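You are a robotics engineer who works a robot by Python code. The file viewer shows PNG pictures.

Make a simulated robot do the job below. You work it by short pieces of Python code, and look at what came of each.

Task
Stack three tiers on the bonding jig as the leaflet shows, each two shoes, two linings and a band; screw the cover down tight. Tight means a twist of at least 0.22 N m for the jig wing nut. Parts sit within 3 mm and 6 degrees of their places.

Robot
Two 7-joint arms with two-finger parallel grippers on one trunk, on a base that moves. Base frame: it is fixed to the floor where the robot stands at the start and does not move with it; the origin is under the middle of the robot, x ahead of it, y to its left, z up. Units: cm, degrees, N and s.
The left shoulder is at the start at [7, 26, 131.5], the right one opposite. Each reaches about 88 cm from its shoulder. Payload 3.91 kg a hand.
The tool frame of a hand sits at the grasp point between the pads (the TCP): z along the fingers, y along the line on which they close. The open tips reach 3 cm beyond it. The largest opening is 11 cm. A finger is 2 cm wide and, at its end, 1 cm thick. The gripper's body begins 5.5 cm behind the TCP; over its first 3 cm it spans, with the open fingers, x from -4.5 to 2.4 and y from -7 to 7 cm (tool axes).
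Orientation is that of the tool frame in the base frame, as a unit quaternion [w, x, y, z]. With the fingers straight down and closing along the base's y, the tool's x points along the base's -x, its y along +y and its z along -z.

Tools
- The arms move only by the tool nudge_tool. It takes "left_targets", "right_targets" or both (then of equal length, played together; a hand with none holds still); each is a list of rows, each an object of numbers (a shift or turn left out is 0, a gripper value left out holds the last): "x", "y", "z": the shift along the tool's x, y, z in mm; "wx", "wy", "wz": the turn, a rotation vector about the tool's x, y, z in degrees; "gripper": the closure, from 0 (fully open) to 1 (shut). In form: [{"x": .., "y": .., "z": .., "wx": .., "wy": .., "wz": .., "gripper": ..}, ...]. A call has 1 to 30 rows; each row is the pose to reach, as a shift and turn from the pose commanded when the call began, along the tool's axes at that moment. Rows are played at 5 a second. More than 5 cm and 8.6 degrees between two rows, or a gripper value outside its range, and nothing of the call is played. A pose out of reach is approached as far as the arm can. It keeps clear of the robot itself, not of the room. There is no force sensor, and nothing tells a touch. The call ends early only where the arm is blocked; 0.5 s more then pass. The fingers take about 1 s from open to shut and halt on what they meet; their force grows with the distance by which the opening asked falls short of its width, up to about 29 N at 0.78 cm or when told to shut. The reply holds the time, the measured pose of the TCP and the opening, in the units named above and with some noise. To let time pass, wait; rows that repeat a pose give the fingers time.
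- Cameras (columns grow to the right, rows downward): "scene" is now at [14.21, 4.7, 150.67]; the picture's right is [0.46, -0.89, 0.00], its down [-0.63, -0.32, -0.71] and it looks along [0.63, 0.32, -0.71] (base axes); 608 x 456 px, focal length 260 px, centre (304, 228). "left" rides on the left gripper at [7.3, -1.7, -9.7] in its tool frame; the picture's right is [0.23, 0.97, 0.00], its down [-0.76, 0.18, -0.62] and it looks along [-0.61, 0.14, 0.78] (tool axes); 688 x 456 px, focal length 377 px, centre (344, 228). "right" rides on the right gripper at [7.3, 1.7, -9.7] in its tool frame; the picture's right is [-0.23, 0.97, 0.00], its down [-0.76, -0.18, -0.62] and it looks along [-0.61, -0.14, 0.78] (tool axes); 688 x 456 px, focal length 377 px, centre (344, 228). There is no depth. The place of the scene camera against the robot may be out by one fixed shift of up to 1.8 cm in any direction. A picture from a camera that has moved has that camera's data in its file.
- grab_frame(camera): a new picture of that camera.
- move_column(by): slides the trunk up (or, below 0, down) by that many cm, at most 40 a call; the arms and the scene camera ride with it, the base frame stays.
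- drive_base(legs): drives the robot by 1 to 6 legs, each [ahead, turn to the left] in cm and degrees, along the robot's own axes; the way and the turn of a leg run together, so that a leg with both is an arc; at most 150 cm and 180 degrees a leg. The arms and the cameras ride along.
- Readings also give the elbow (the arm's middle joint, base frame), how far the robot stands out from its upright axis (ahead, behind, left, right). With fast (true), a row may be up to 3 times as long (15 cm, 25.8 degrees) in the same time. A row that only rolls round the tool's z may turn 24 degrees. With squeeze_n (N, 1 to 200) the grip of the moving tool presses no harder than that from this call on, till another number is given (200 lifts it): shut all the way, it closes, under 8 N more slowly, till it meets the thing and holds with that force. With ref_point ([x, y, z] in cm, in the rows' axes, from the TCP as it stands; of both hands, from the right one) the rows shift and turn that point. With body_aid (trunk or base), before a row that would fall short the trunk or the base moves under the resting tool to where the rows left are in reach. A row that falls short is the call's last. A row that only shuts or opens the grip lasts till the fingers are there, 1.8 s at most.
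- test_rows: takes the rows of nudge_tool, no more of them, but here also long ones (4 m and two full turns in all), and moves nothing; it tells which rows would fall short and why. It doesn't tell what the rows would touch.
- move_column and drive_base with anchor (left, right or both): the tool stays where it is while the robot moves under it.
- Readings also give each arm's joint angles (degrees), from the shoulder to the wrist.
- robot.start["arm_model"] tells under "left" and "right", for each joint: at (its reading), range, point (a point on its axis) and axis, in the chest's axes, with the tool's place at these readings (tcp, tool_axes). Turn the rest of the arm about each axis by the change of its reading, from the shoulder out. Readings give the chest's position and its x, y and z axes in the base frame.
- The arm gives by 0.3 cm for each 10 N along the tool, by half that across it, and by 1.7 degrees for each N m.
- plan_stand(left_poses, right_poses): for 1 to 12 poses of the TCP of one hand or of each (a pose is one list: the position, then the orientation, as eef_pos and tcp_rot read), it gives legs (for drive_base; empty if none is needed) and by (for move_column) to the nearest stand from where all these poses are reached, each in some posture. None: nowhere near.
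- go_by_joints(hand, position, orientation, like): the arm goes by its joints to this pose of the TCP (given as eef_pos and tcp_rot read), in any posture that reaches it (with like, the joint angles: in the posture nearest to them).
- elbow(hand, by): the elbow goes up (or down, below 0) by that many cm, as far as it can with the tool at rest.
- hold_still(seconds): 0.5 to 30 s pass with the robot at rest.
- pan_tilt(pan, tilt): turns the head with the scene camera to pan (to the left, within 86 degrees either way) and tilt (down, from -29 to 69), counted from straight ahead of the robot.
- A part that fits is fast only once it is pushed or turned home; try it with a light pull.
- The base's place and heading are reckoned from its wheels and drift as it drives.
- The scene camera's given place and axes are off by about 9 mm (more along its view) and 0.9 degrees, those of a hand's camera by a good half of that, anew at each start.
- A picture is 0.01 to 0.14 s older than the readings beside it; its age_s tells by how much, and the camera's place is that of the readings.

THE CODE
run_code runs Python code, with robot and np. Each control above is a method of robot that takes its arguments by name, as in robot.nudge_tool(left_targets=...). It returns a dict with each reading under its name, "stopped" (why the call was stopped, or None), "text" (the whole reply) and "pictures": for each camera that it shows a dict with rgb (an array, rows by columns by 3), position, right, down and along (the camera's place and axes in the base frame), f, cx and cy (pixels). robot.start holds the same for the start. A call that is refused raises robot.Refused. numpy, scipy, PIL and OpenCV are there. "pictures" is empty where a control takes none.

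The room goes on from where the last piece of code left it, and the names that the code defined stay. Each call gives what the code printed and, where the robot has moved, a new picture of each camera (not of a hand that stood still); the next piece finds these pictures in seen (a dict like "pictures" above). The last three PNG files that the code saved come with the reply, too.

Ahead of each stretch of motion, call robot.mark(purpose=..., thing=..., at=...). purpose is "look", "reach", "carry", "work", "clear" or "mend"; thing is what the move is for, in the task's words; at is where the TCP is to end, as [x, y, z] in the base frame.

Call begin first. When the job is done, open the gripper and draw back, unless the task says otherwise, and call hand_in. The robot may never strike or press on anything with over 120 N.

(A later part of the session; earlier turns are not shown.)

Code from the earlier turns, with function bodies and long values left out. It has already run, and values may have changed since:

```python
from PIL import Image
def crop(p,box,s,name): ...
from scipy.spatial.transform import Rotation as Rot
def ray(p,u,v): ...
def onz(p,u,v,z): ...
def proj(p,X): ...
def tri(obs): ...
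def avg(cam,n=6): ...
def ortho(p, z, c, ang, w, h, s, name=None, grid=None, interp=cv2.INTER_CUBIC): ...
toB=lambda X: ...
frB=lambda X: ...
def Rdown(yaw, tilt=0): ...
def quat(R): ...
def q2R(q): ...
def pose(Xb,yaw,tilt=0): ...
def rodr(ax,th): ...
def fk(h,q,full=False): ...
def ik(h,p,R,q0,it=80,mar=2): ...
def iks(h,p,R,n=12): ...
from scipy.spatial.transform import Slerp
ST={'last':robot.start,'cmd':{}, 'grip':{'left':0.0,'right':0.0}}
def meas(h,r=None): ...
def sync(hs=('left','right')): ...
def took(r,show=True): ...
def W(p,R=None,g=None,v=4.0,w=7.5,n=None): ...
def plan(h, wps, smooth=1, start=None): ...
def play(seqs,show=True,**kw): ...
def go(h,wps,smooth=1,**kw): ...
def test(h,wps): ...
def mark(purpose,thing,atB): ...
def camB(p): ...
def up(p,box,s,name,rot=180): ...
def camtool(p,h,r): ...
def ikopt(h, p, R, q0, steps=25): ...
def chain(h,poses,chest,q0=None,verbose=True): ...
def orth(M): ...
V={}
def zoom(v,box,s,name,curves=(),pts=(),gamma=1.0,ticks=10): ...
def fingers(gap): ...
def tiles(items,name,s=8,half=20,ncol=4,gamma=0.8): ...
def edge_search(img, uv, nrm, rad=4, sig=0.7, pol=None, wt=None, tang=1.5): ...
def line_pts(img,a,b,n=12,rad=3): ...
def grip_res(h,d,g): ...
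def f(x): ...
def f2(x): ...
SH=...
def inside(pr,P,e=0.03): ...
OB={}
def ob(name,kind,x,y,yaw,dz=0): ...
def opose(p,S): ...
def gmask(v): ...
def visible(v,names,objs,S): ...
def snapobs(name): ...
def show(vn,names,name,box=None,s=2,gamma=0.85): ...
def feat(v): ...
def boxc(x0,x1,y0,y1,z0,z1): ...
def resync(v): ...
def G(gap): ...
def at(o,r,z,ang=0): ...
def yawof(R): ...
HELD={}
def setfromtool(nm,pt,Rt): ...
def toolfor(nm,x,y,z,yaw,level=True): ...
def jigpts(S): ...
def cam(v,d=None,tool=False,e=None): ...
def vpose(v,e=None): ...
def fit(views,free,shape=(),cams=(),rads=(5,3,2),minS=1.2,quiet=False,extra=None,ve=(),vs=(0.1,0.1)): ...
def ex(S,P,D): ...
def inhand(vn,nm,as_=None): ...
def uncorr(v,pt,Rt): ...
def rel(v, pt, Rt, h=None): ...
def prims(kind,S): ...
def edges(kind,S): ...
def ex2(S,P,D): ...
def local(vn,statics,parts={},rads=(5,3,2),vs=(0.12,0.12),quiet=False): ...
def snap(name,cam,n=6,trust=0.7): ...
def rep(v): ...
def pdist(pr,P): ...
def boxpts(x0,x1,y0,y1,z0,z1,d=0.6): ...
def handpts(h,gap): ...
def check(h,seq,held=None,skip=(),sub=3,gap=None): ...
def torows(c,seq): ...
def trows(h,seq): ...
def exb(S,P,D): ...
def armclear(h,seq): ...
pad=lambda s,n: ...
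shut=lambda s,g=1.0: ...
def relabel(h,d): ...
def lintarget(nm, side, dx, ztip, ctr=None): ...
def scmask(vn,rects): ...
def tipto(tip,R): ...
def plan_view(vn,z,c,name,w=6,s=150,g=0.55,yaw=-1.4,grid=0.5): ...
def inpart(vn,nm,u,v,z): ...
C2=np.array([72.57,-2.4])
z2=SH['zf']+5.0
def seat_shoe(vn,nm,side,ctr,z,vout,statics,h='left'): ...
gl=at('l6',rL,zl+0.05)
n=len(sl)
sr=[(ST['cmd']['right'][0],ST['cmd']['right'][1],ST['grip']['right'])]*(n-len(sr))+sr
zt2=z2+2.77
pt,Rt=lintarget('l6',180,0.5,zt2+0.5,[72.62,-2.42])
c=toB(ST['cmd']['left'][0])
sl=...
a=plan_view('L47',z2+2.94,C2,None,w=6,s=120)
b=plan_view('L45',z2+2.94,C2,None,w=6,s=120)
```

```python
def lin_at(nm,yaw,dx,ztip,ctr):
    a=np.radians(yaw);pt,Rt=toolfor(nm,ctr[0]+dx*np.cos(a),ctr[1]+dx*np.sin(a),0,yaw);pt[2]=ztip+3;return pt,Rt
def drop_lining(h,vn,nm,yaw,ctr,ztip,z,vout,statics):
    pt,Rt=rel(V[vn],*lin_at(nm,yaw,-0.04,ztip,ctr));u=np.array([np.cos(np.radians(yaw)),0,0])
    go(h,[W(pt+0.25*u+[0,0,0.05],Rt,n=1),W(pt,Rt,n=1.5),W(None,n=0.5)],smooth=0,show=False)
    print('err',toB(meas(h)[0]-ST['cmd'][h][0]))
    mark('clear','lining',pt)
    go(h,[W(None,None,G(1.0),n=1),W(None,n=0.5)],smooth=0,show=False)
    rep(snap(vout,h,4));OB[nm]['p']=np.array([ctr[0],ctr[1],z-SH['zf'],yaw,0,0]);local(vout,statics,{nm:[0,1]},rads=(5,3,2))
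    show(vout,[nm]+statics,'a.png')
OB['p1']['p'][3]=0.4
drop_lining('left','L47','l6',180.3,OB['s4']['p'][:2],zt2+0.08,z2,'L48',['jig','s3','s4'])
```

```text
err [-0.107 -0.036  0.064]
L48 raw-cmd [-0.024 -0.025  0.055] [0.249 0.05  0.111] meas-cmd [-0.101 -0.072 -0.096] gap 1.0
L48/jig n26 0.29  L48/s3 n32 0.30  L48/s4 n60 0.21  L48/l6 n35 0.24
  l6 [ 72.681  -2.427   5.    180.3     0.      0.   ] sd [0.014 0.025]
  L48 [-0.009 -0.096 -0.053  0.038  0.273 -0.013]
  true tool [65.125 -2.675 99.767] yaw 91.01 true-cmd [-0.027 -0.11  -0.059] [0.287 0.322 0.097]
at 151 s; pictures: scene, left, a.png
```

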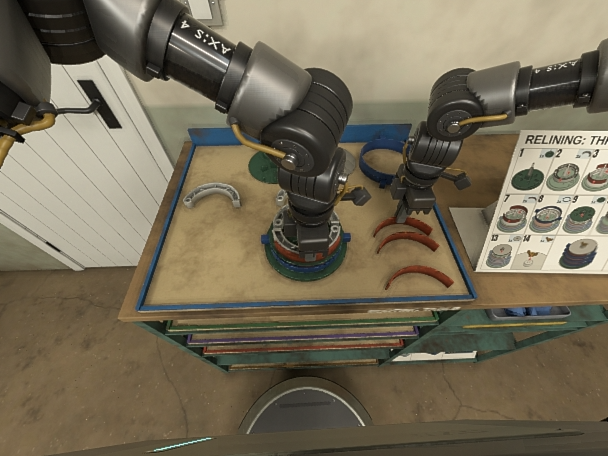

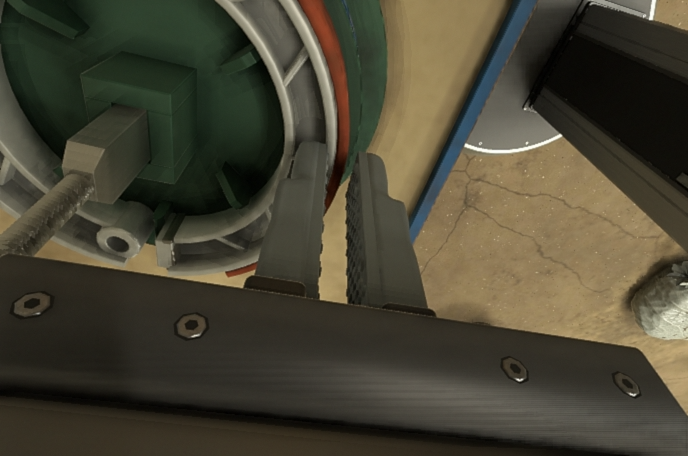

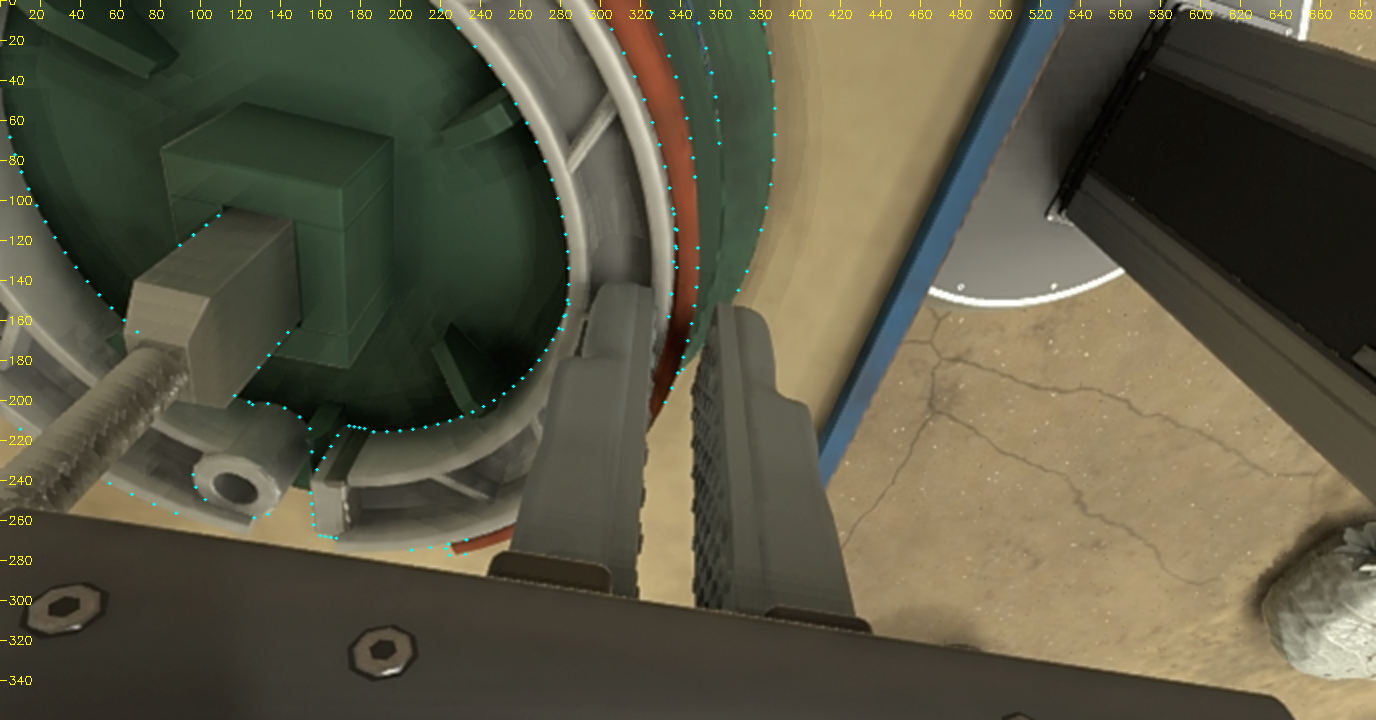

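```python
def pinch(h,vn,ctr,yaw,tyaw,ztip):
    v=V[vn];pt,Rt=rel(v,at(np.array([ctr[0],ctr[1],0,yaw]),6.43,ztip+3),Rdown(tyaw));c=toB(ST['cmd'][h][0]);u=np.array([np.cos(np.radians(yaw)),0,0])
    Rt=Slerp([0,1],Rot.from_matrix([Rdown(yawof(Rt)),Rt]))(0.5).as_matrix()
    sq=plan(h,[W([pt[0]+0.3*u[0],pt[1],c[2]+0.15],Rt,G(4.1),n=2),W([pt[0]+0.1*u[0],pt[1],c[2]],n=0.7),W(pt,v=0.9)],smooth=0.6)
    check(h,sq);mark('work','lining',pt);play({h:shut(sq)},show=False);print('pinch gap',ST['last'][h+'_finger_gap']);return pt,Rt
def about(pt,Rt,ctr,ang):
    Rz=Rot.from_euler('z',ang,degrees=True).as_matrix();c=np.array([ctr[0],ctr[1],0]);return c+Rz@(pt-c),Rz@Rt
pt,Rt=pinch('left','L48',[72.64,-2.43],180.6,90.6,zt2-1.7)
p2_,R2_=about(pt,Rt,C2,-2.2)
go('left',[W(p2_+[0,0,-0.05],R2_,n=3)],smooth=0,show=False)
mark('clear','lining',pt+[0,0,5])
go('left',[W(None,None,G(3.8),n=1)],smooth=0,show=False)
rep(snap('L49','left',4));OB['s4']['p'][3]=179;OB['l6']['p'][3]=179
local('L49',['jig'],{'s3':[0,1,3],'s4':[0,1],'l6':[0,1]},rads=(4,3,2))
show('L49',['l6','s4','s3','jig'],'a.png');plan_view('L49',z2+2.94,C2,'b.png',w=6,s=150);
```

```text
rows 6 fing-s4 0.29@1; fing-l6 0.37@1; body-jigpost 0.69@6; fing-p1 1.16@6
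pinch gap 2.67
L49 raw-cmd [-0.121  0.009  0.08 ] [ 0.128 -0.354 -0.017] meas-cmd [-0.156  0.086 -0.065] gap 3.76
L49/jig n21 0.26  L49/s3 n19 0.18  L49/s4 n47 0.16  L49/l6 n40 0.18
  s3 [72.564 -2.596  5.02  -1.88   0.     0.   ] sd [0.041 0.047 0.476]
  s4 [ 72.569  -2.33    4.976 179.      0.      0.   ] sd [0.015 0.033]
  l6 [ 72.635  -2.366   5.    179.      0.      0.   ] sd [0.016 0.034]
  L49 [-0.031 -0.126 -0.045  0.019  0.094 -0.025]
  true tool [66.17  -2.255 97.952] yaw 88.26 true-cmd [-0.073 -0.111 -0.042] [ 0.147 -0.26  -0.042]
at 160 s; pictures: scene, left, a.png, b.png
```

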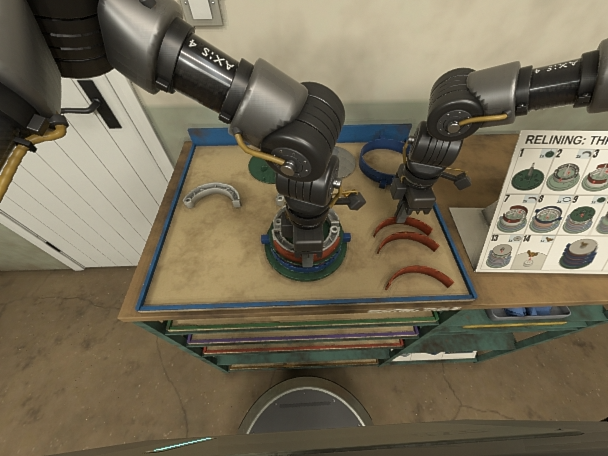

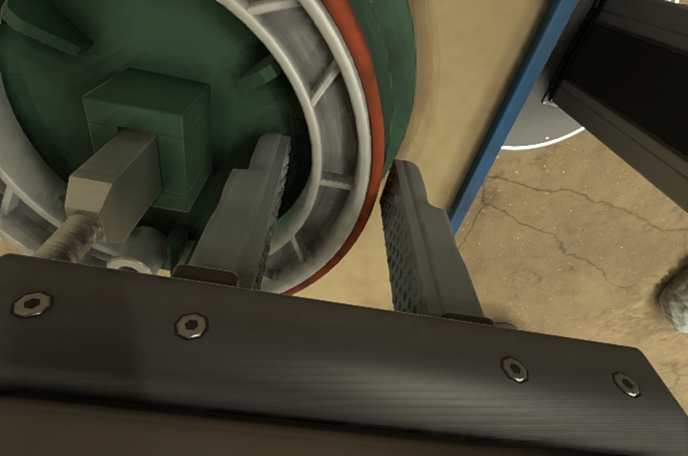

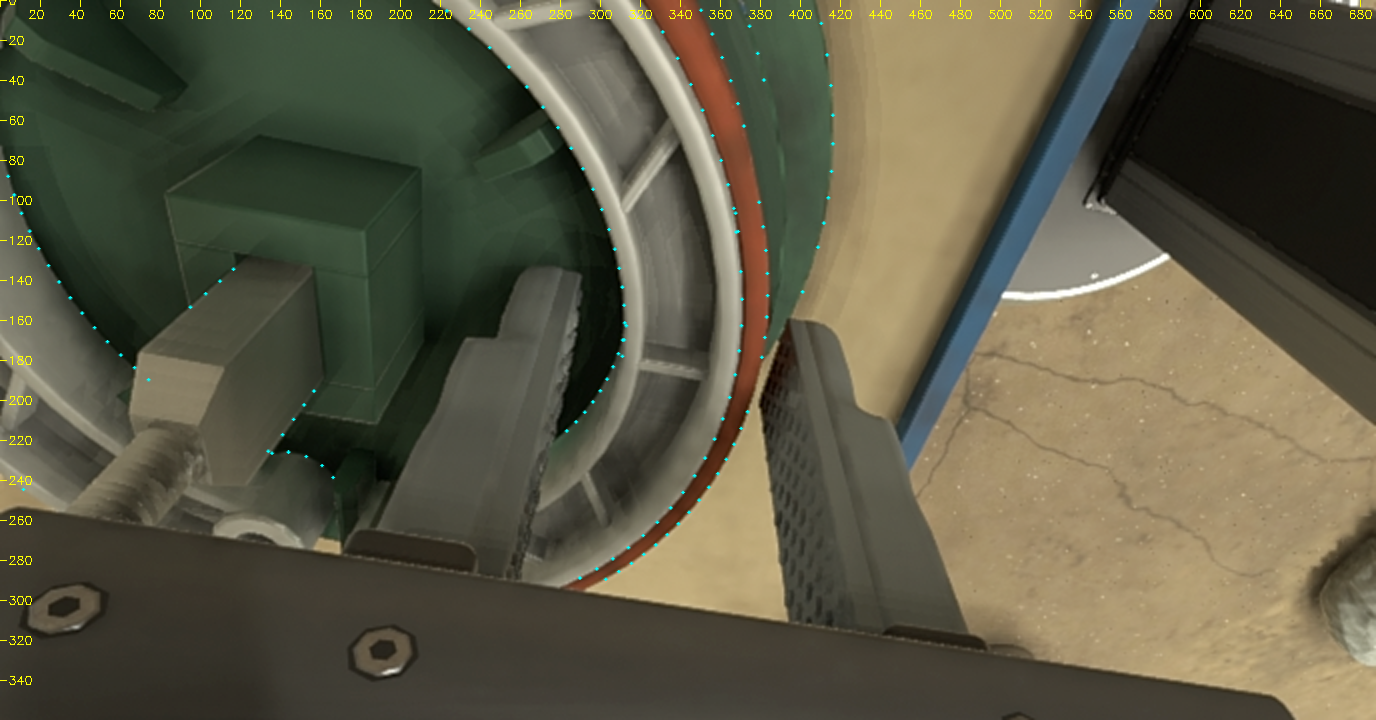

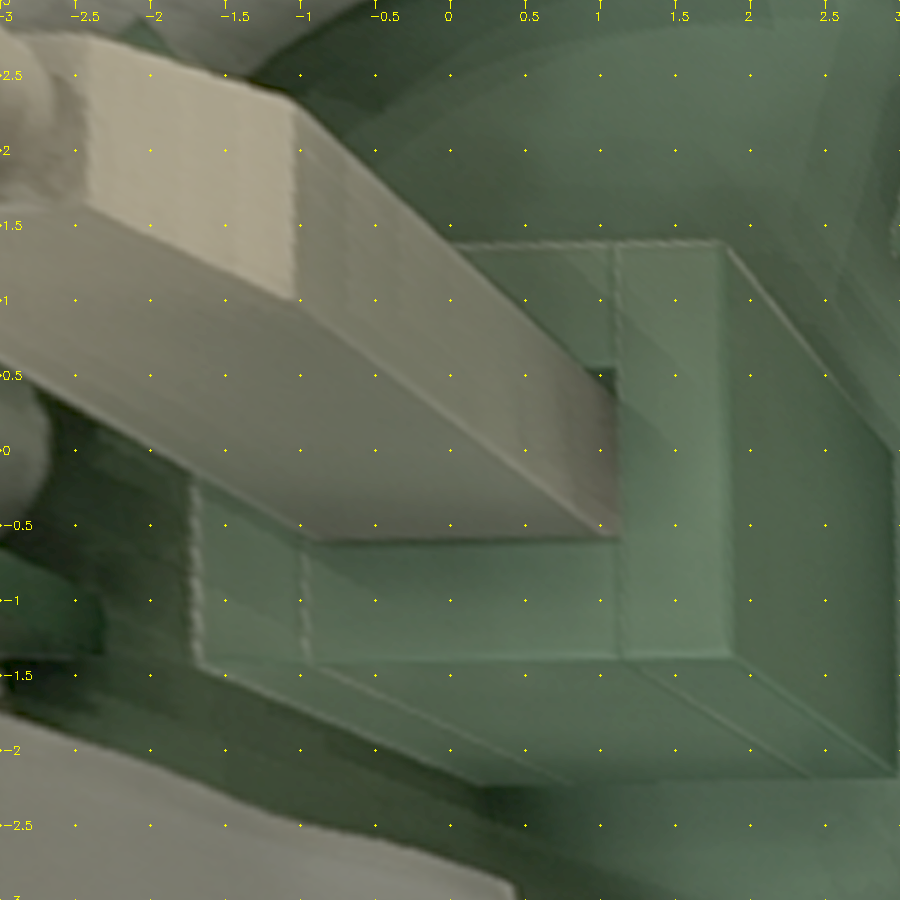

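```python
from PIL import Image
p=robot.grab_frame(camera='scene')['pictures']['scene'];Image.fromarray(p['rgb']).resize((1216,912),Image.LANCZOS).save('a.png')
```

```text
at 160 s; pictures: a.png
```

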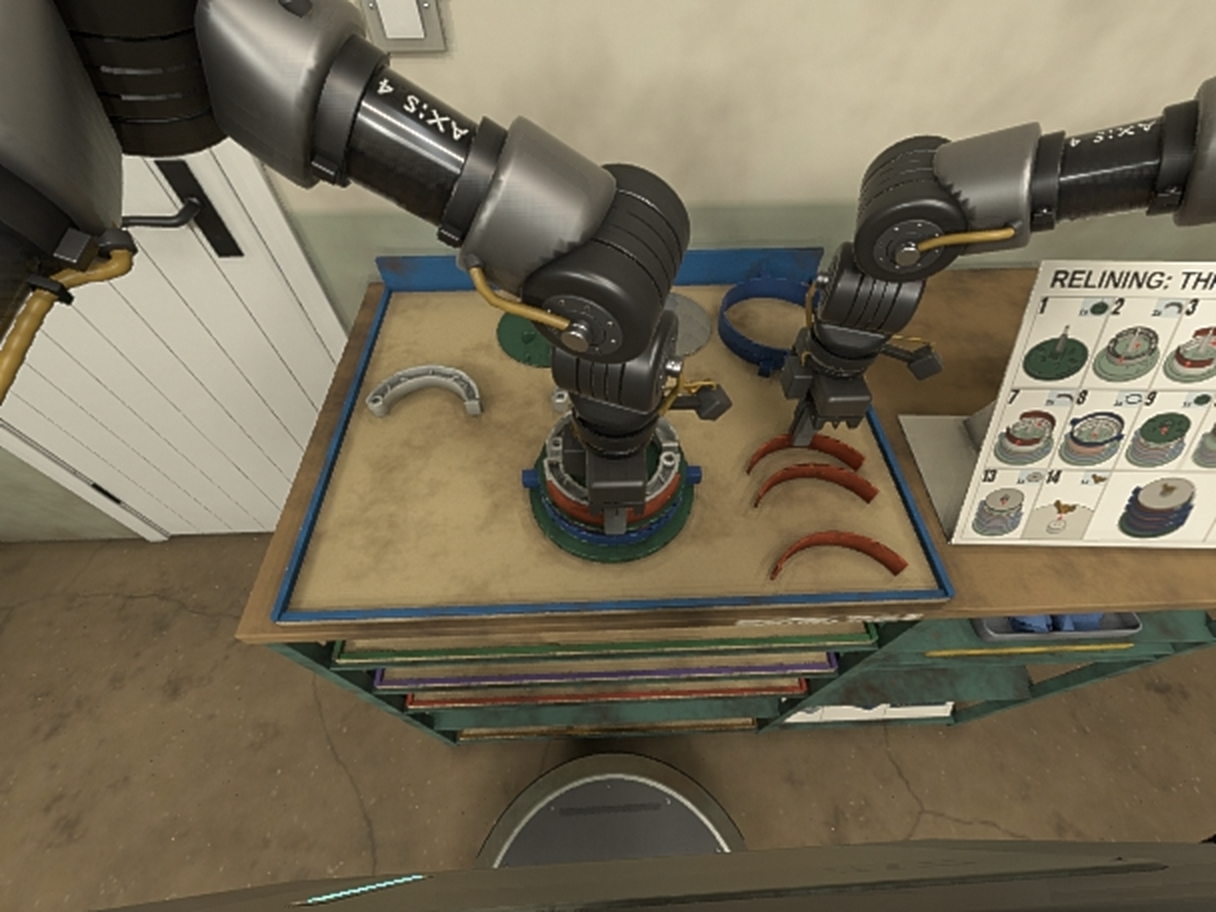

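```python
c=toB(ST['cmd']['left'][0])
sl=plan('left',[W(c+[0,0,3],None,v=3),W(c+[0,0,8.5],None,G(4.5),v=4),W([69,7.5,107],Rdown(-181.4),G(6)),W([73,13.5,107],Rdown(-91.4),G(7))],smooth=1.5)
check('left',sl);trows('left',sl)
pt,Rt=lintarget('l3',0,0.5,zt2+0.5,C2);c=toB(ST['cmd']['right'][0]);print(pt,yawof(Rt))
sr=plan('right',[W(c+[0,0,3.2],None,v=2.5),W([79,-22,101.5],Rt),W([80.6,-16,103.3]),W([pt[0]+0.2,pt[1]-1.0,103.3]),W([pt[0]+0.1,pt[1],102.4],v=2),W(pt,v=1.5)],smooth=1.5)
check('right',sr,'l3');trows('right',sr)
def handgap(sl,sr):
    n=max(len(sl),len(sr));b=(99,0)
    for k,(a,c) in enumerate(zip(pad(sl,n),pad(sr,n))):
        def P(h,s):
            Q=np.vstack(list(handpts(h,11*(1-s[2])).values()));th=np.linspace(0,2*np.pi,12,endpoint=False)
            Q=np.vstack([Q[::3]]+[np.c_[4.8*np.cos(th),4.8*np.sin(th),np.full(12,-z)] for z in (12,16,20,24,28)])
            return Q@s[1].T+s[0]
        d=np.linalg.norm(P('left',a)[:,None]-P('right',c)[None],axis=2).min()
        if d<b[0]: b=(round(float(d),1),k)
    print('hand gap',b)
r0=(ST['cmd']['right'][0],ST['cmd']['right'][1],ST['grip']['right'])
sr2=[r0]*max(0,len(sl)-len(sr))+sr;print(len(sl),len(sr));handgap(sl,sr2)
```

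```text
rows 28 fing-l6 0.46@1; body-jigpost 0.83@1; fing-s4 0.85@1; fing-p1 1.46@1
every row is in reach
[ 80.653  -2.627 100.186] 88.93196080238546
rows 12 held-floor 0.16@1; held-s3 0.17@12; fing-s3 0.51@12; held-p1 1.29@12
every row is in reach
28 12
hand gap (8.1, 25)
at 160 s; pictures: scene
```

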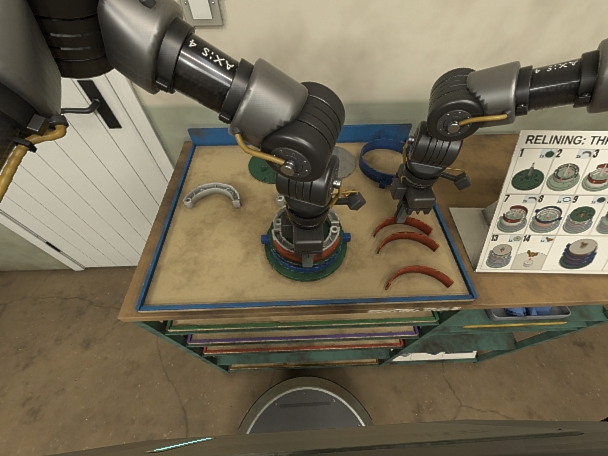

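```python
mark('carry','lining',pt)
play({'left':sl,'right':sr2})
for n_,c_ in (('R47','right'),('L50','left')): rep(snap(n_,c_,5))
snap('S39','scene',6)
setfromtool('l3',*vpose(V['R47']))
local('R47',['jig','p1','s3','s4','b1'],{'l3':[0,1,3]});inhand('R47','l3','tmp')
local('L50',['jig','p1','s3','s4','b1','l6'],{})
show('R47',['jig','p1','s3','s4','b1','l3','l6'],'a.png');show('L50',['jig','p1','s3','s4','b1','l3','l6'],'b.png');
```

```text
t 167.2 stopped None
  left B [ 72.984  13.458 106.99 ] gap 7.0 err [-0.016 -0.042 -0.01 ] [ 0.087 -0.352 -0.171] q [115.9, 19.5, -110.4, 110.9, -71.0, 18.4, 89.0]
  right B [ 80.732  -2.503 100.01 ] gap 0.41 err [ 0.079  0.124 -0.176] [-0.086  0.031 -0.185] q [106.3, -3.0, -116.7, 76.7, -66.6, 22.0, 81.4]
  chest [ 24.55  -0.4  124.52]
R47 raw-cmd [0.124 0.11  0.075] [-0.069  0.076 -0.244] meas-cmd [ 0.079  0.124 -0.176] gap 0.41
L50 raw-cmd [-0.001  0.053 -0.164] [ 0.174 -0.292 -0.078] meas-cmd [-0.016 -0.042 -0.01 ] gap 7.0
R47/jig n19 0.50  R47/p1 n6 0.86  R47/s3 n58 0.47  R47/s4 n33 0.22  R47/b1 n6 0.97  R47/l3 n28 0.26
  l3 [73.031 -2.387  6.254 -1.814 -0.069  0.076] sd [0.02  0.036 0.309]
  R47 [-0.059 -0.008 -0.072 -0.046 -0.034 -0.012]
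  true tool [ 80.624  -2.6   100.098] yaw 88.68 true-cmd [-0.029  0.027 -0.087] [-0.115  0.042 -0.256]
in hand l3 [-0.04   7.594  4.93 ]
L50/jig n64 0.20  L50/p1 n35 0.56  L50/s3 n44 0.68  L50/s4 n46 0.32  L50/b1 n72 0.43  L50/l6 n22 0.52
  L50 [ 0.026 -0.085  0.019  0.081 -0.058 -0.16 ]
  true tool [ 73.024  13.417 106.992] yaw -91.64 true-cmd [ 0.024 -0.083 -0.008] [ 0.254 -0.351 -0.238]
at 167 s; pictures: scene, right, left, a.png, b.png
```

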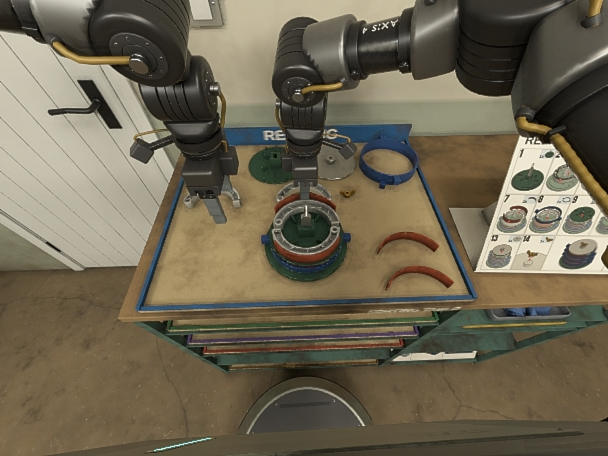

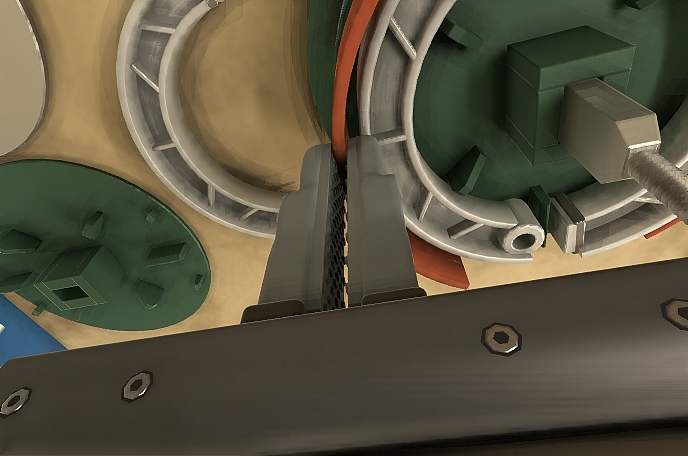

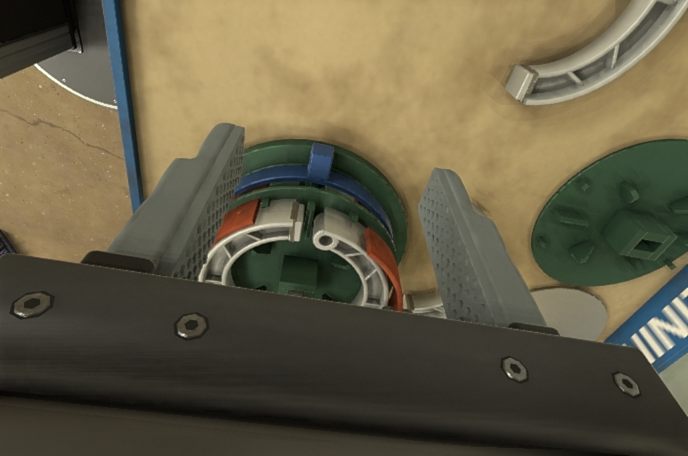

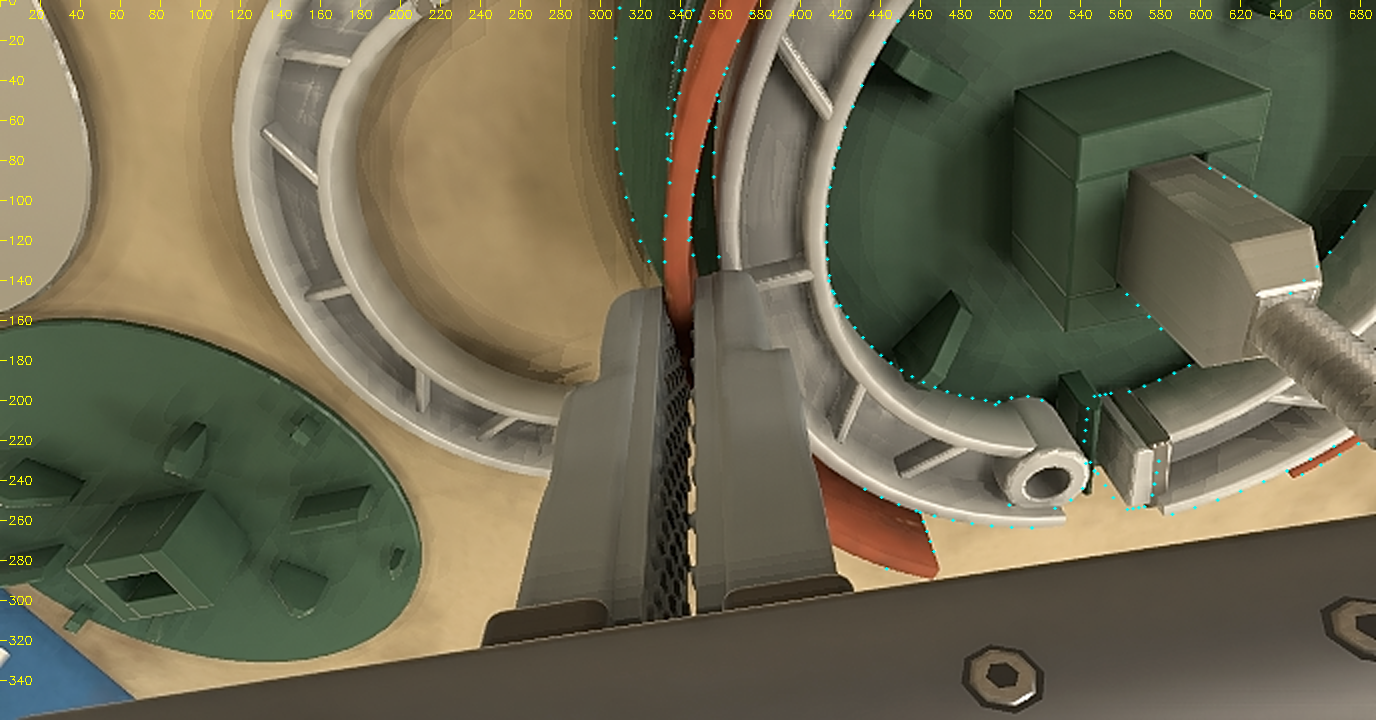

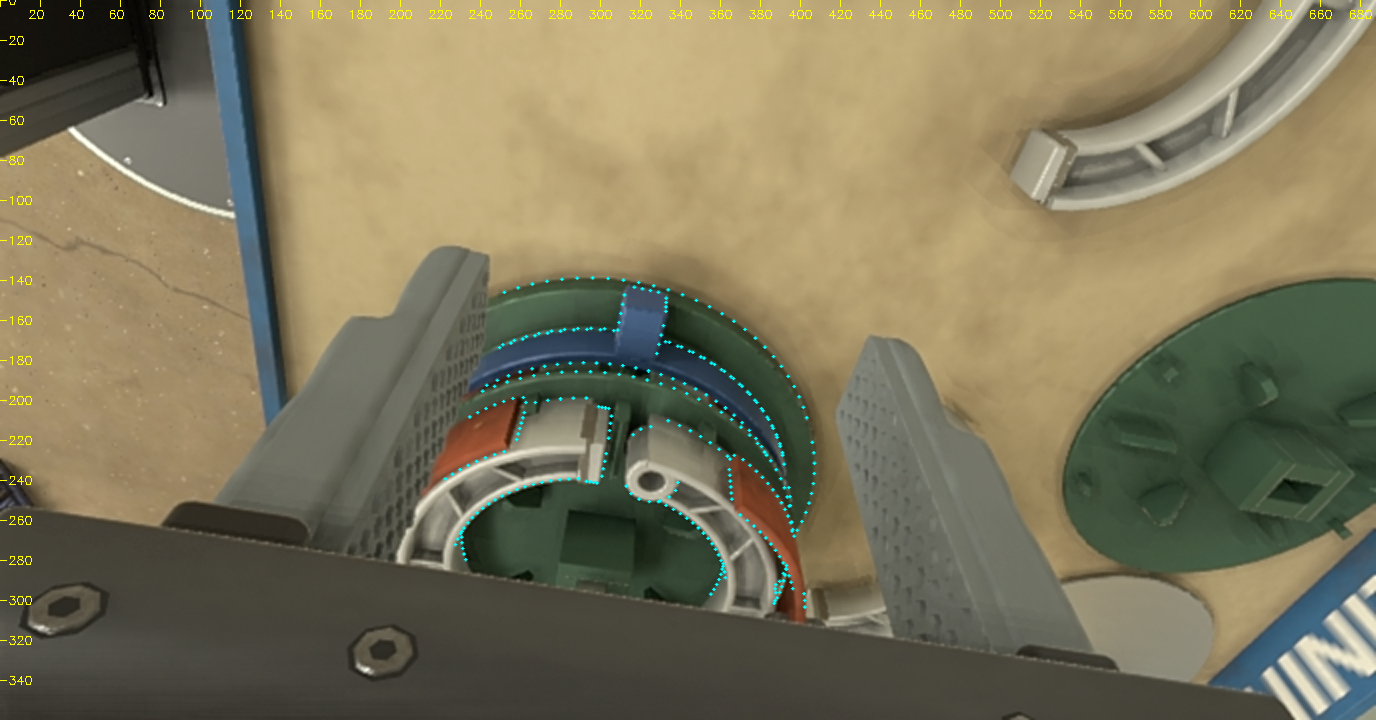

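```python
OB['p1']['p'][3]=-0.6
fit({'R47':['jig','p1','s3','s4','b1','l3'],'L50':['jig','p1','s3','s4','b1','l6','l3']},{'s3':[0,1,3],'s4':[0,1,3],'l3':[0,1,3],'l6':[0,1,3],'p1':[0,1]},ve=['R47','L50'],rads=(4,3,2),vs=(0.12,0.12))
inhand('R47','l3','tmp');print(HELD['l3'][0])
plan_view('R47',z2+2.9,C2,'a.png',w=6,s=130);zoom(V['L50'],(200,130,420,310),5,'b.png',gamma=0.7);
```

```text
R47/jig n18 0.26  R47/p1 n1 1.05  R47/s3 n59 0.21  R47/s4 n35 0.31  R47/b1 n5 0.53  R47/l3 n28 0.25  L50/jig n64 0.28  L50/p1 n34 0.50  L50/s3 n44 0.17  L50/s4 n48 0.18  L50/b1 n62 0.36  L50/l6 n20 0.05  L50/l3 n44 0.30
  s3 [72.619 -2.556  5.02  -1.07   0.     0.   ] sd [0.013 0.019 0.266]
  s4 [ 72.579  -2.318   4.976 180.06    0.      0.   ] sd [0.024 0.023 0.238]
  l3 [73.069 -2.371  6.254 -1.785 -0.069  0.076] sd [0.016 0.022 0.19 ]
  l6 [ 72.584  -2.348   5.    180.309   0.      0.   ] sd [0.158 0.124 1.356]
  p1 [72.398 -2.005  4.546 -0.6    0.     0.   ] sd [0.037 0.027]
  R47 [-0.021  0.004 -0.07   0.022  0.004 -0.015]
  L50 [ 0.007 -0.057  0.     0.022 -0.048 -0.079]
in hand l3 [-0.038  7.592  4.937]
[-0.066  7.588  5.007]
at 167 s; pictures: a.png, b.png
```

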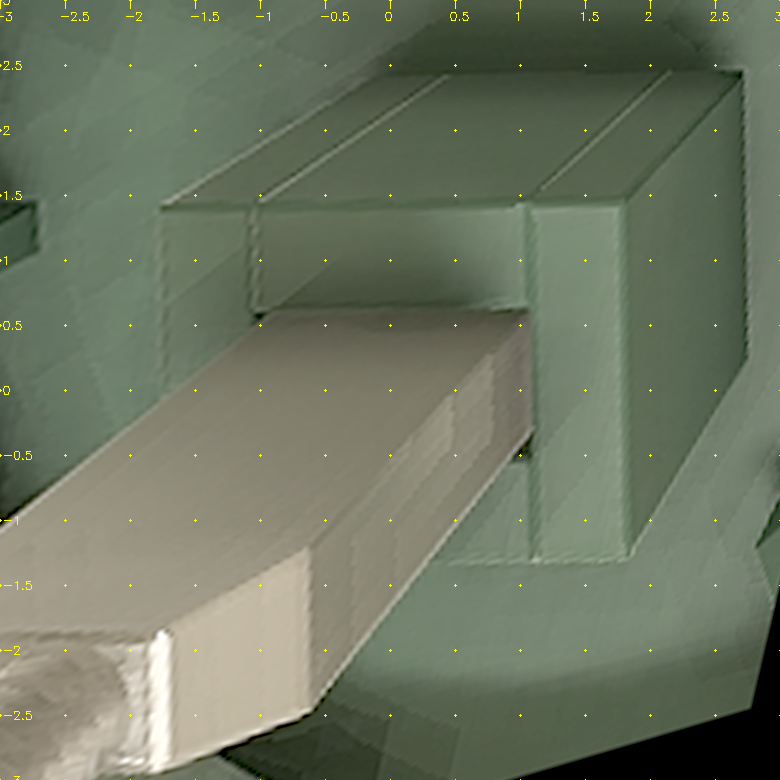

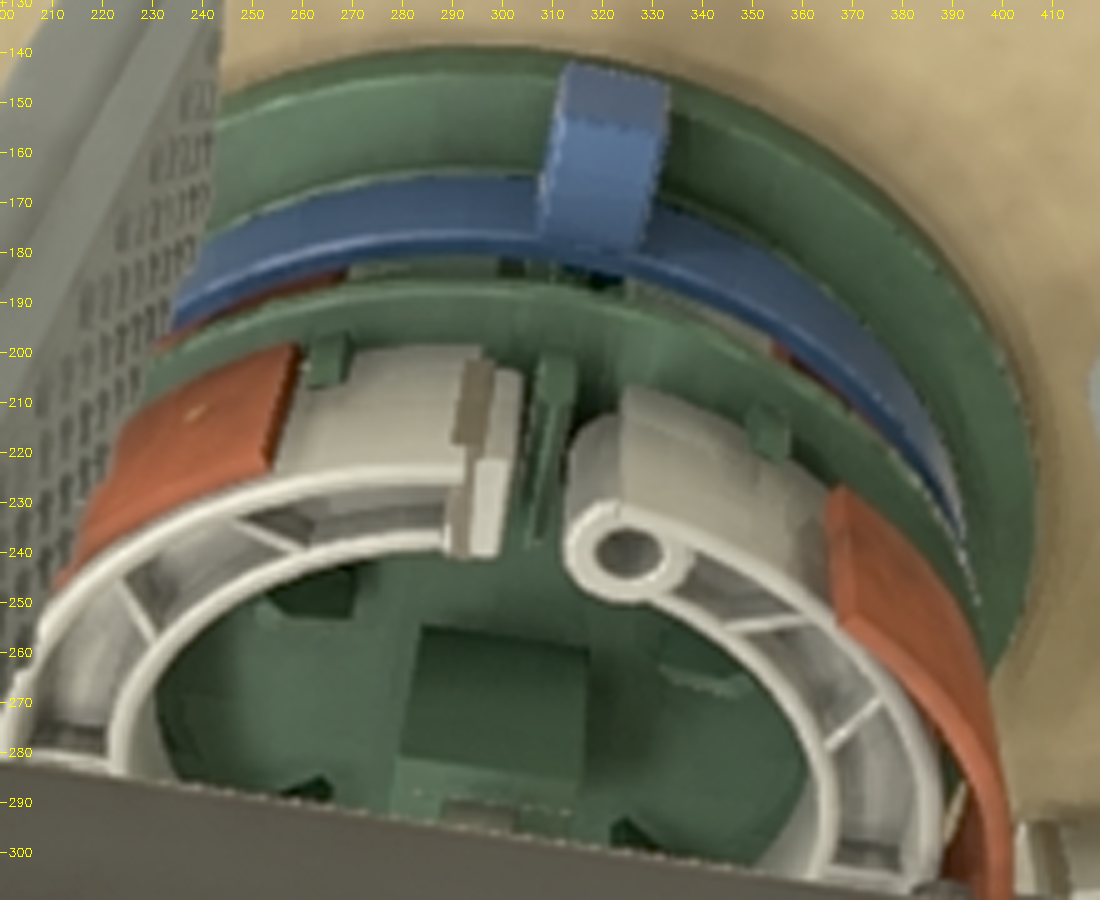

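```python
OB['p1']['p'][:2]=[72.58,-2.40];OB['p1']['p'][3]=-0.7
HELD['l3']=HELD['tmp']
mark('carry','lining',lin_at('l3',-0.8,-0.04,zt2+0.08,[72.6,-2.42])[0])
drop_lining('right','R47','l3',-0.8,[72.6,-2.42],zt2+0.08,z2,'R48',['jig','s3','s4','b1'])
snap('L51','left',4);V['L51']['e']=V['L50']['e'].copy();zoom(V['L51'],(200,130,420,310),5,'b.png',gamma=0.7);
```

```text
err [0.154 0.123 0.099]
R48 raw-cmd [0.126 0.051 0.289] [-0.16   0.099 -0.199] meas-cmd [ 0.009  0.067 -0.031] gap 1.01
R48/jig n20 0.20  R48/s3 n28 1.89  R48/s4 n39 0.28  R48/b1 n6 1.23  R48/l3 n23 1.01
  l3 [72.483 -2.907  5.    -0.8    0.     0.   ] sd [0.025 0.047]
  R48 [-0.031 -0.048 -0.161  0.019  0.008 -0.083]
  true tool [80.129 -2.581 99.728] yaw 89.63 true-cmd [-0.011 -0.03  -0.123] [-0.141  0.107 -0.282]
at 169 s; pictures: scene, right, a.png, b.png
```

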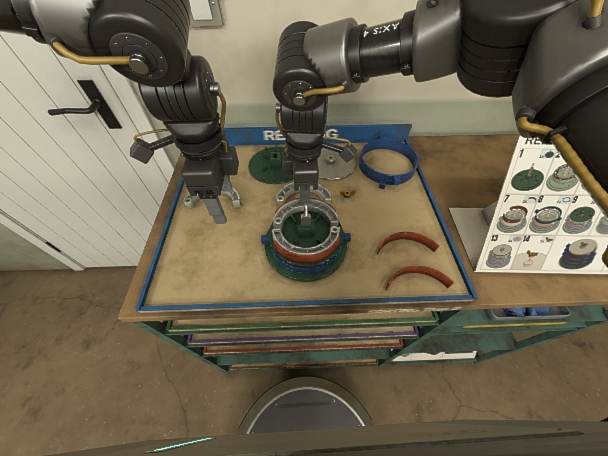

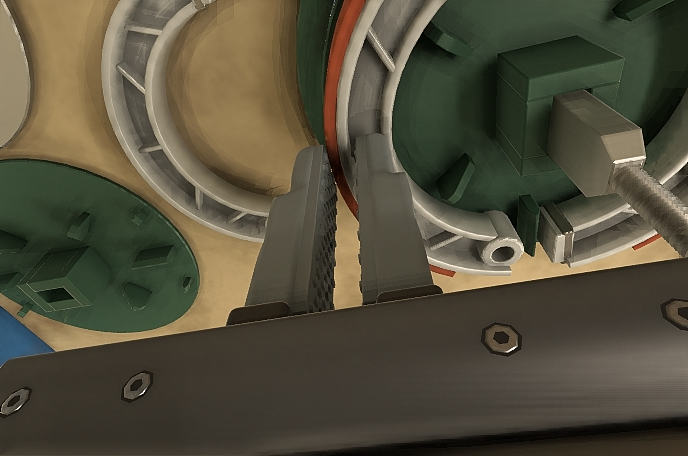

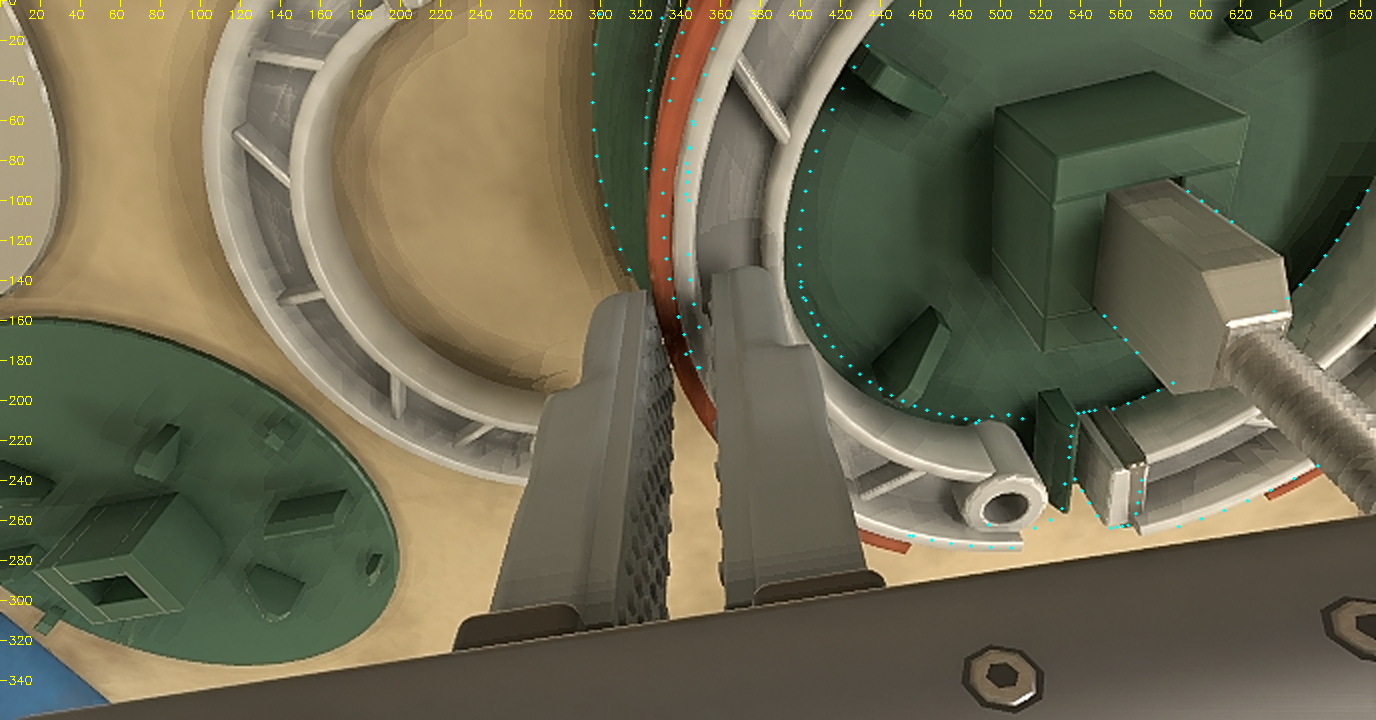

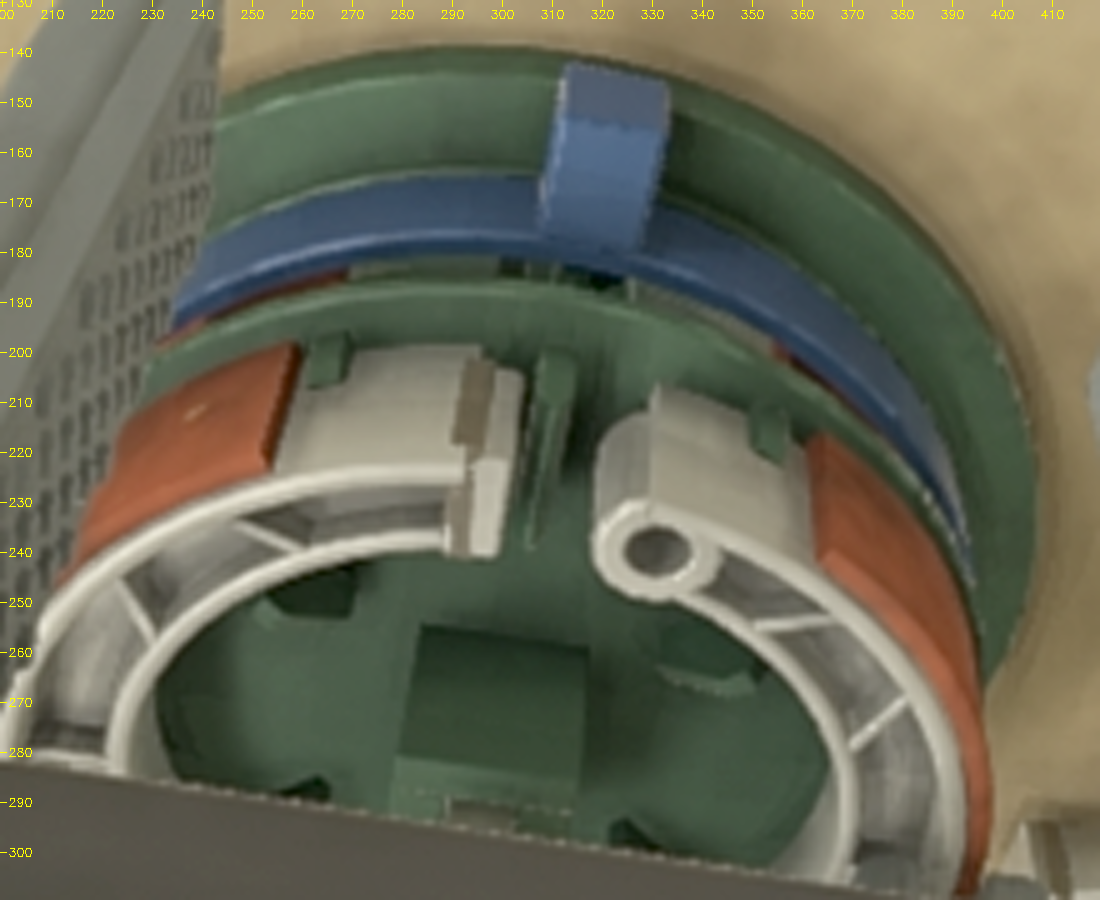

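```python
OB['s3']['p']=np.array([73.0,-2.55,5.02,-1,0,0]);OB['l3']['p']=np.array([73.0,-2.45,5.0,-1,0,0])
V['R48']['e']=V['R47']['e'].copy()
fit({'R48':['jig','s3','s4','l3'],'L51':['jig','s3','s4','b1','l3']},{'s3':[0,1,2,3],'l3':[0,1,2,3]},ve=['R48','L51'],rads=(5,3,2),vs=(0.12,0.12))
show('R48',['jig','s3','s4','l3'],'a.png',box=(280,0,688,300),s=3);show('L51',['jig','s3','s4','l3','l6'],'b.png',box=(200,130,420,310),s=5);
```

```text
R48/jig n19 0.15  R48/s3 n52 0.13  R48/s4 n39 0.27  R48/l3 n25 0.20  L51/jig n65 0.23  L51/s3 n45 0.17  L51/s4 n48 0.09  L51/b1 n72 0.46  L51/l3 n42 0.25
  s3 [72.928 -2.427  4.975 -1.761  0.     0.   ] sd [0.013 0.016 0.02  0.259]
  l3 [72.887 -2.394  4.958 -1.363  0.     0.   ] sd [0.014 0.021 0.035 0.21 ]
  R48 [-0.027 -0.05  -0.165  0.054  0.031 -0.075]
  L51 [ 0.01  -0.093 -0.058  0.027 -0.    -0.023]
at 169 s; pictures: a.png, b.png
```

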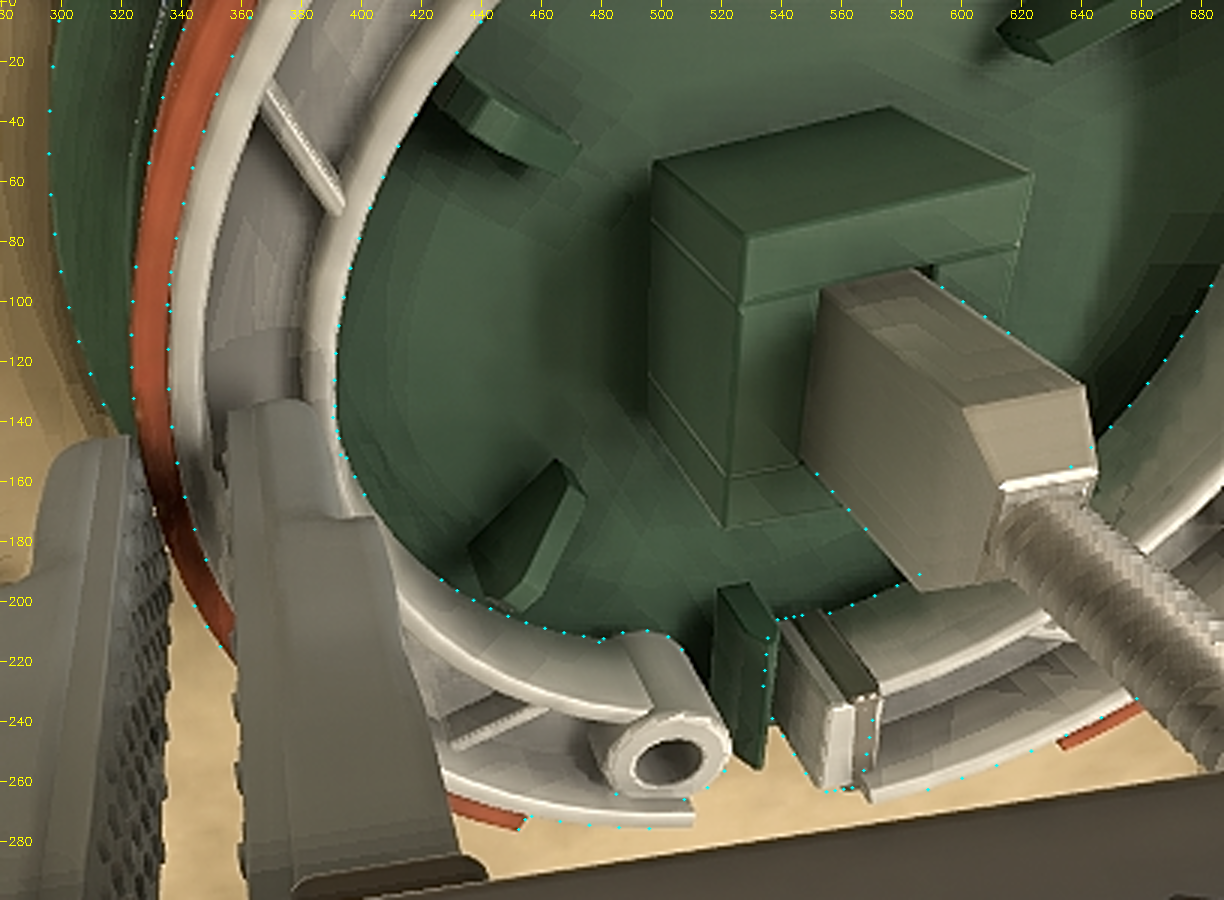

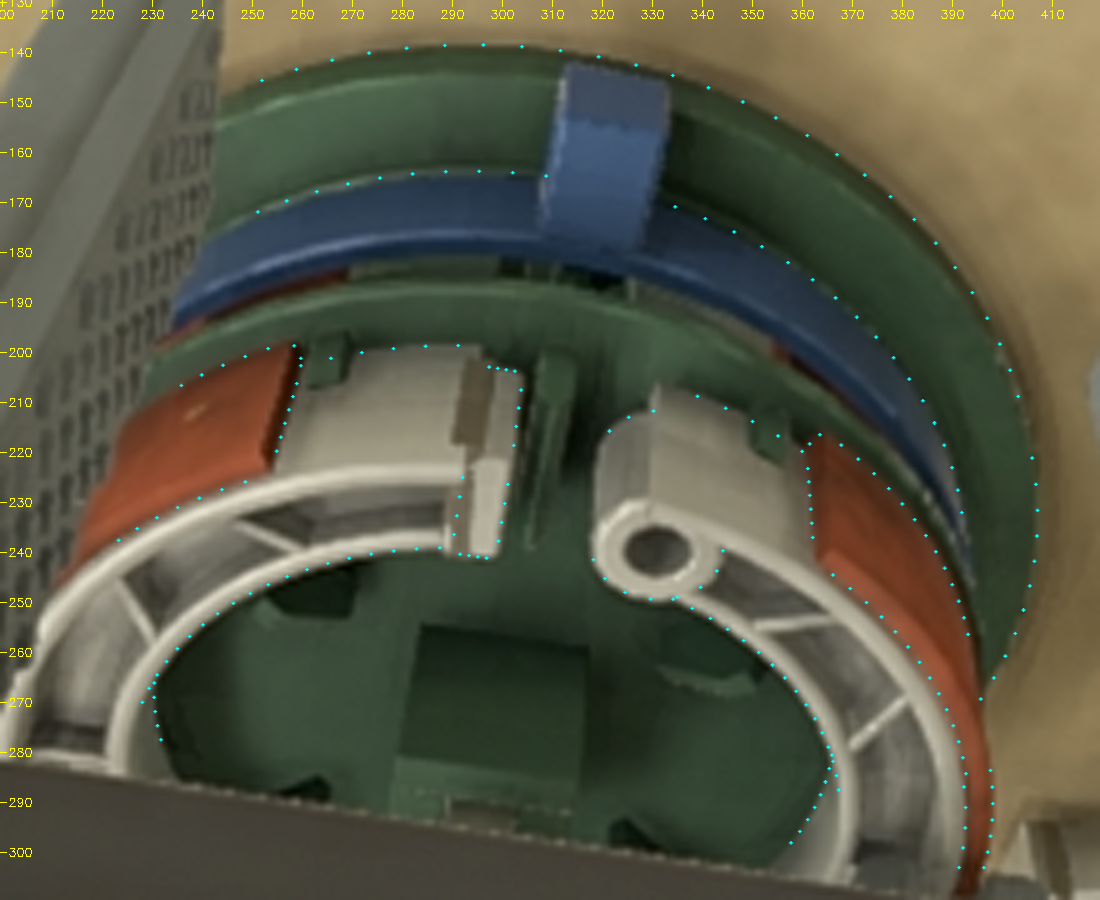

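```python
pt,Rt=pinch('right','R48',[72.6,-2.40],-0.9,89.1,zt2-1.7)
print('err',toB(meas('right')[0]-ST['cmd']['right'][0]))
mark('clear','lining',pt)
go('right',[W(None,None,G(3.8),n=1.5)],smooth=0,show=False)
rep(snap('R49','right',4));snap('L52','left',4);V['L52']['e']=V['L51']['e'].copy()
OB['s3']['p']=np.array([72.6,-2.42,4.98,-1,0,0]);OB['l3']['p']=np.array([72.6,-2.42,4.98,-1,0,0])
fit({'R49':['jig','s3','s4','l3'],'L52':['jig','s3','s4','b1','l3','l6']},{'s3':[0,1,3],'s4':[0,1,3],'l3':[0,1,3]},ve=['R49','L52'],rads=(5,3,2),vs=(0.12,0.12))
show('R49',['jig','s3','s4','l3'],'a.png',box=(240,0,688,300),s=3);show('L52',['jig','s3','s4','l3','l6'],'b.png',box=(200,130,420,310),s=5);
```

```text
rows 6 fing-l3 0.33@1; fing-s3 0.48@1; body-jigpost 0.83@6; fing-p1 1.23@6
pinch gap 2.65
err [ 0.121  0.141 -0.082]
R49 raw-cmd [0.379 0.131 0.31 ] [-0.038  0.069 -0.118] meas-cmd [ 0.134  0.146 -0.102] gap 3.75
R49/jig n20 0.16  R49/s3 n46 0.11  R49/s4 n19 0.21  R49/l3 n38 0.25  L52/jig n65 0.27  L52/s3 n45 0.19  L52/s4 n50 0.14  L52/b1 n71 0.42  L52/l3 n41 0.25  L52/l6 n20 0.20
  s3 [72.736 -2.254  4.98  -3.157  0.     0.   ] sd [0.013 0.02  0.319]
  s4 [ 72.577  -2.301   4.976 180.061   0.      0.   ] sd [0.021 0.022 0.222]
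  l3 [72.692 -2.234  4.98  -2.703  0.     0.   ] sd [0.013 0.02  0.297]
  R49 [ 0.041 -0.018 -0.079  0.023 -0.003 -0.018]
  L52 [-0.002 -0.096 -0.065  0.048 -0.029 -0.034]
at 182 s; pictures: scene, right, a.png, b.png
```

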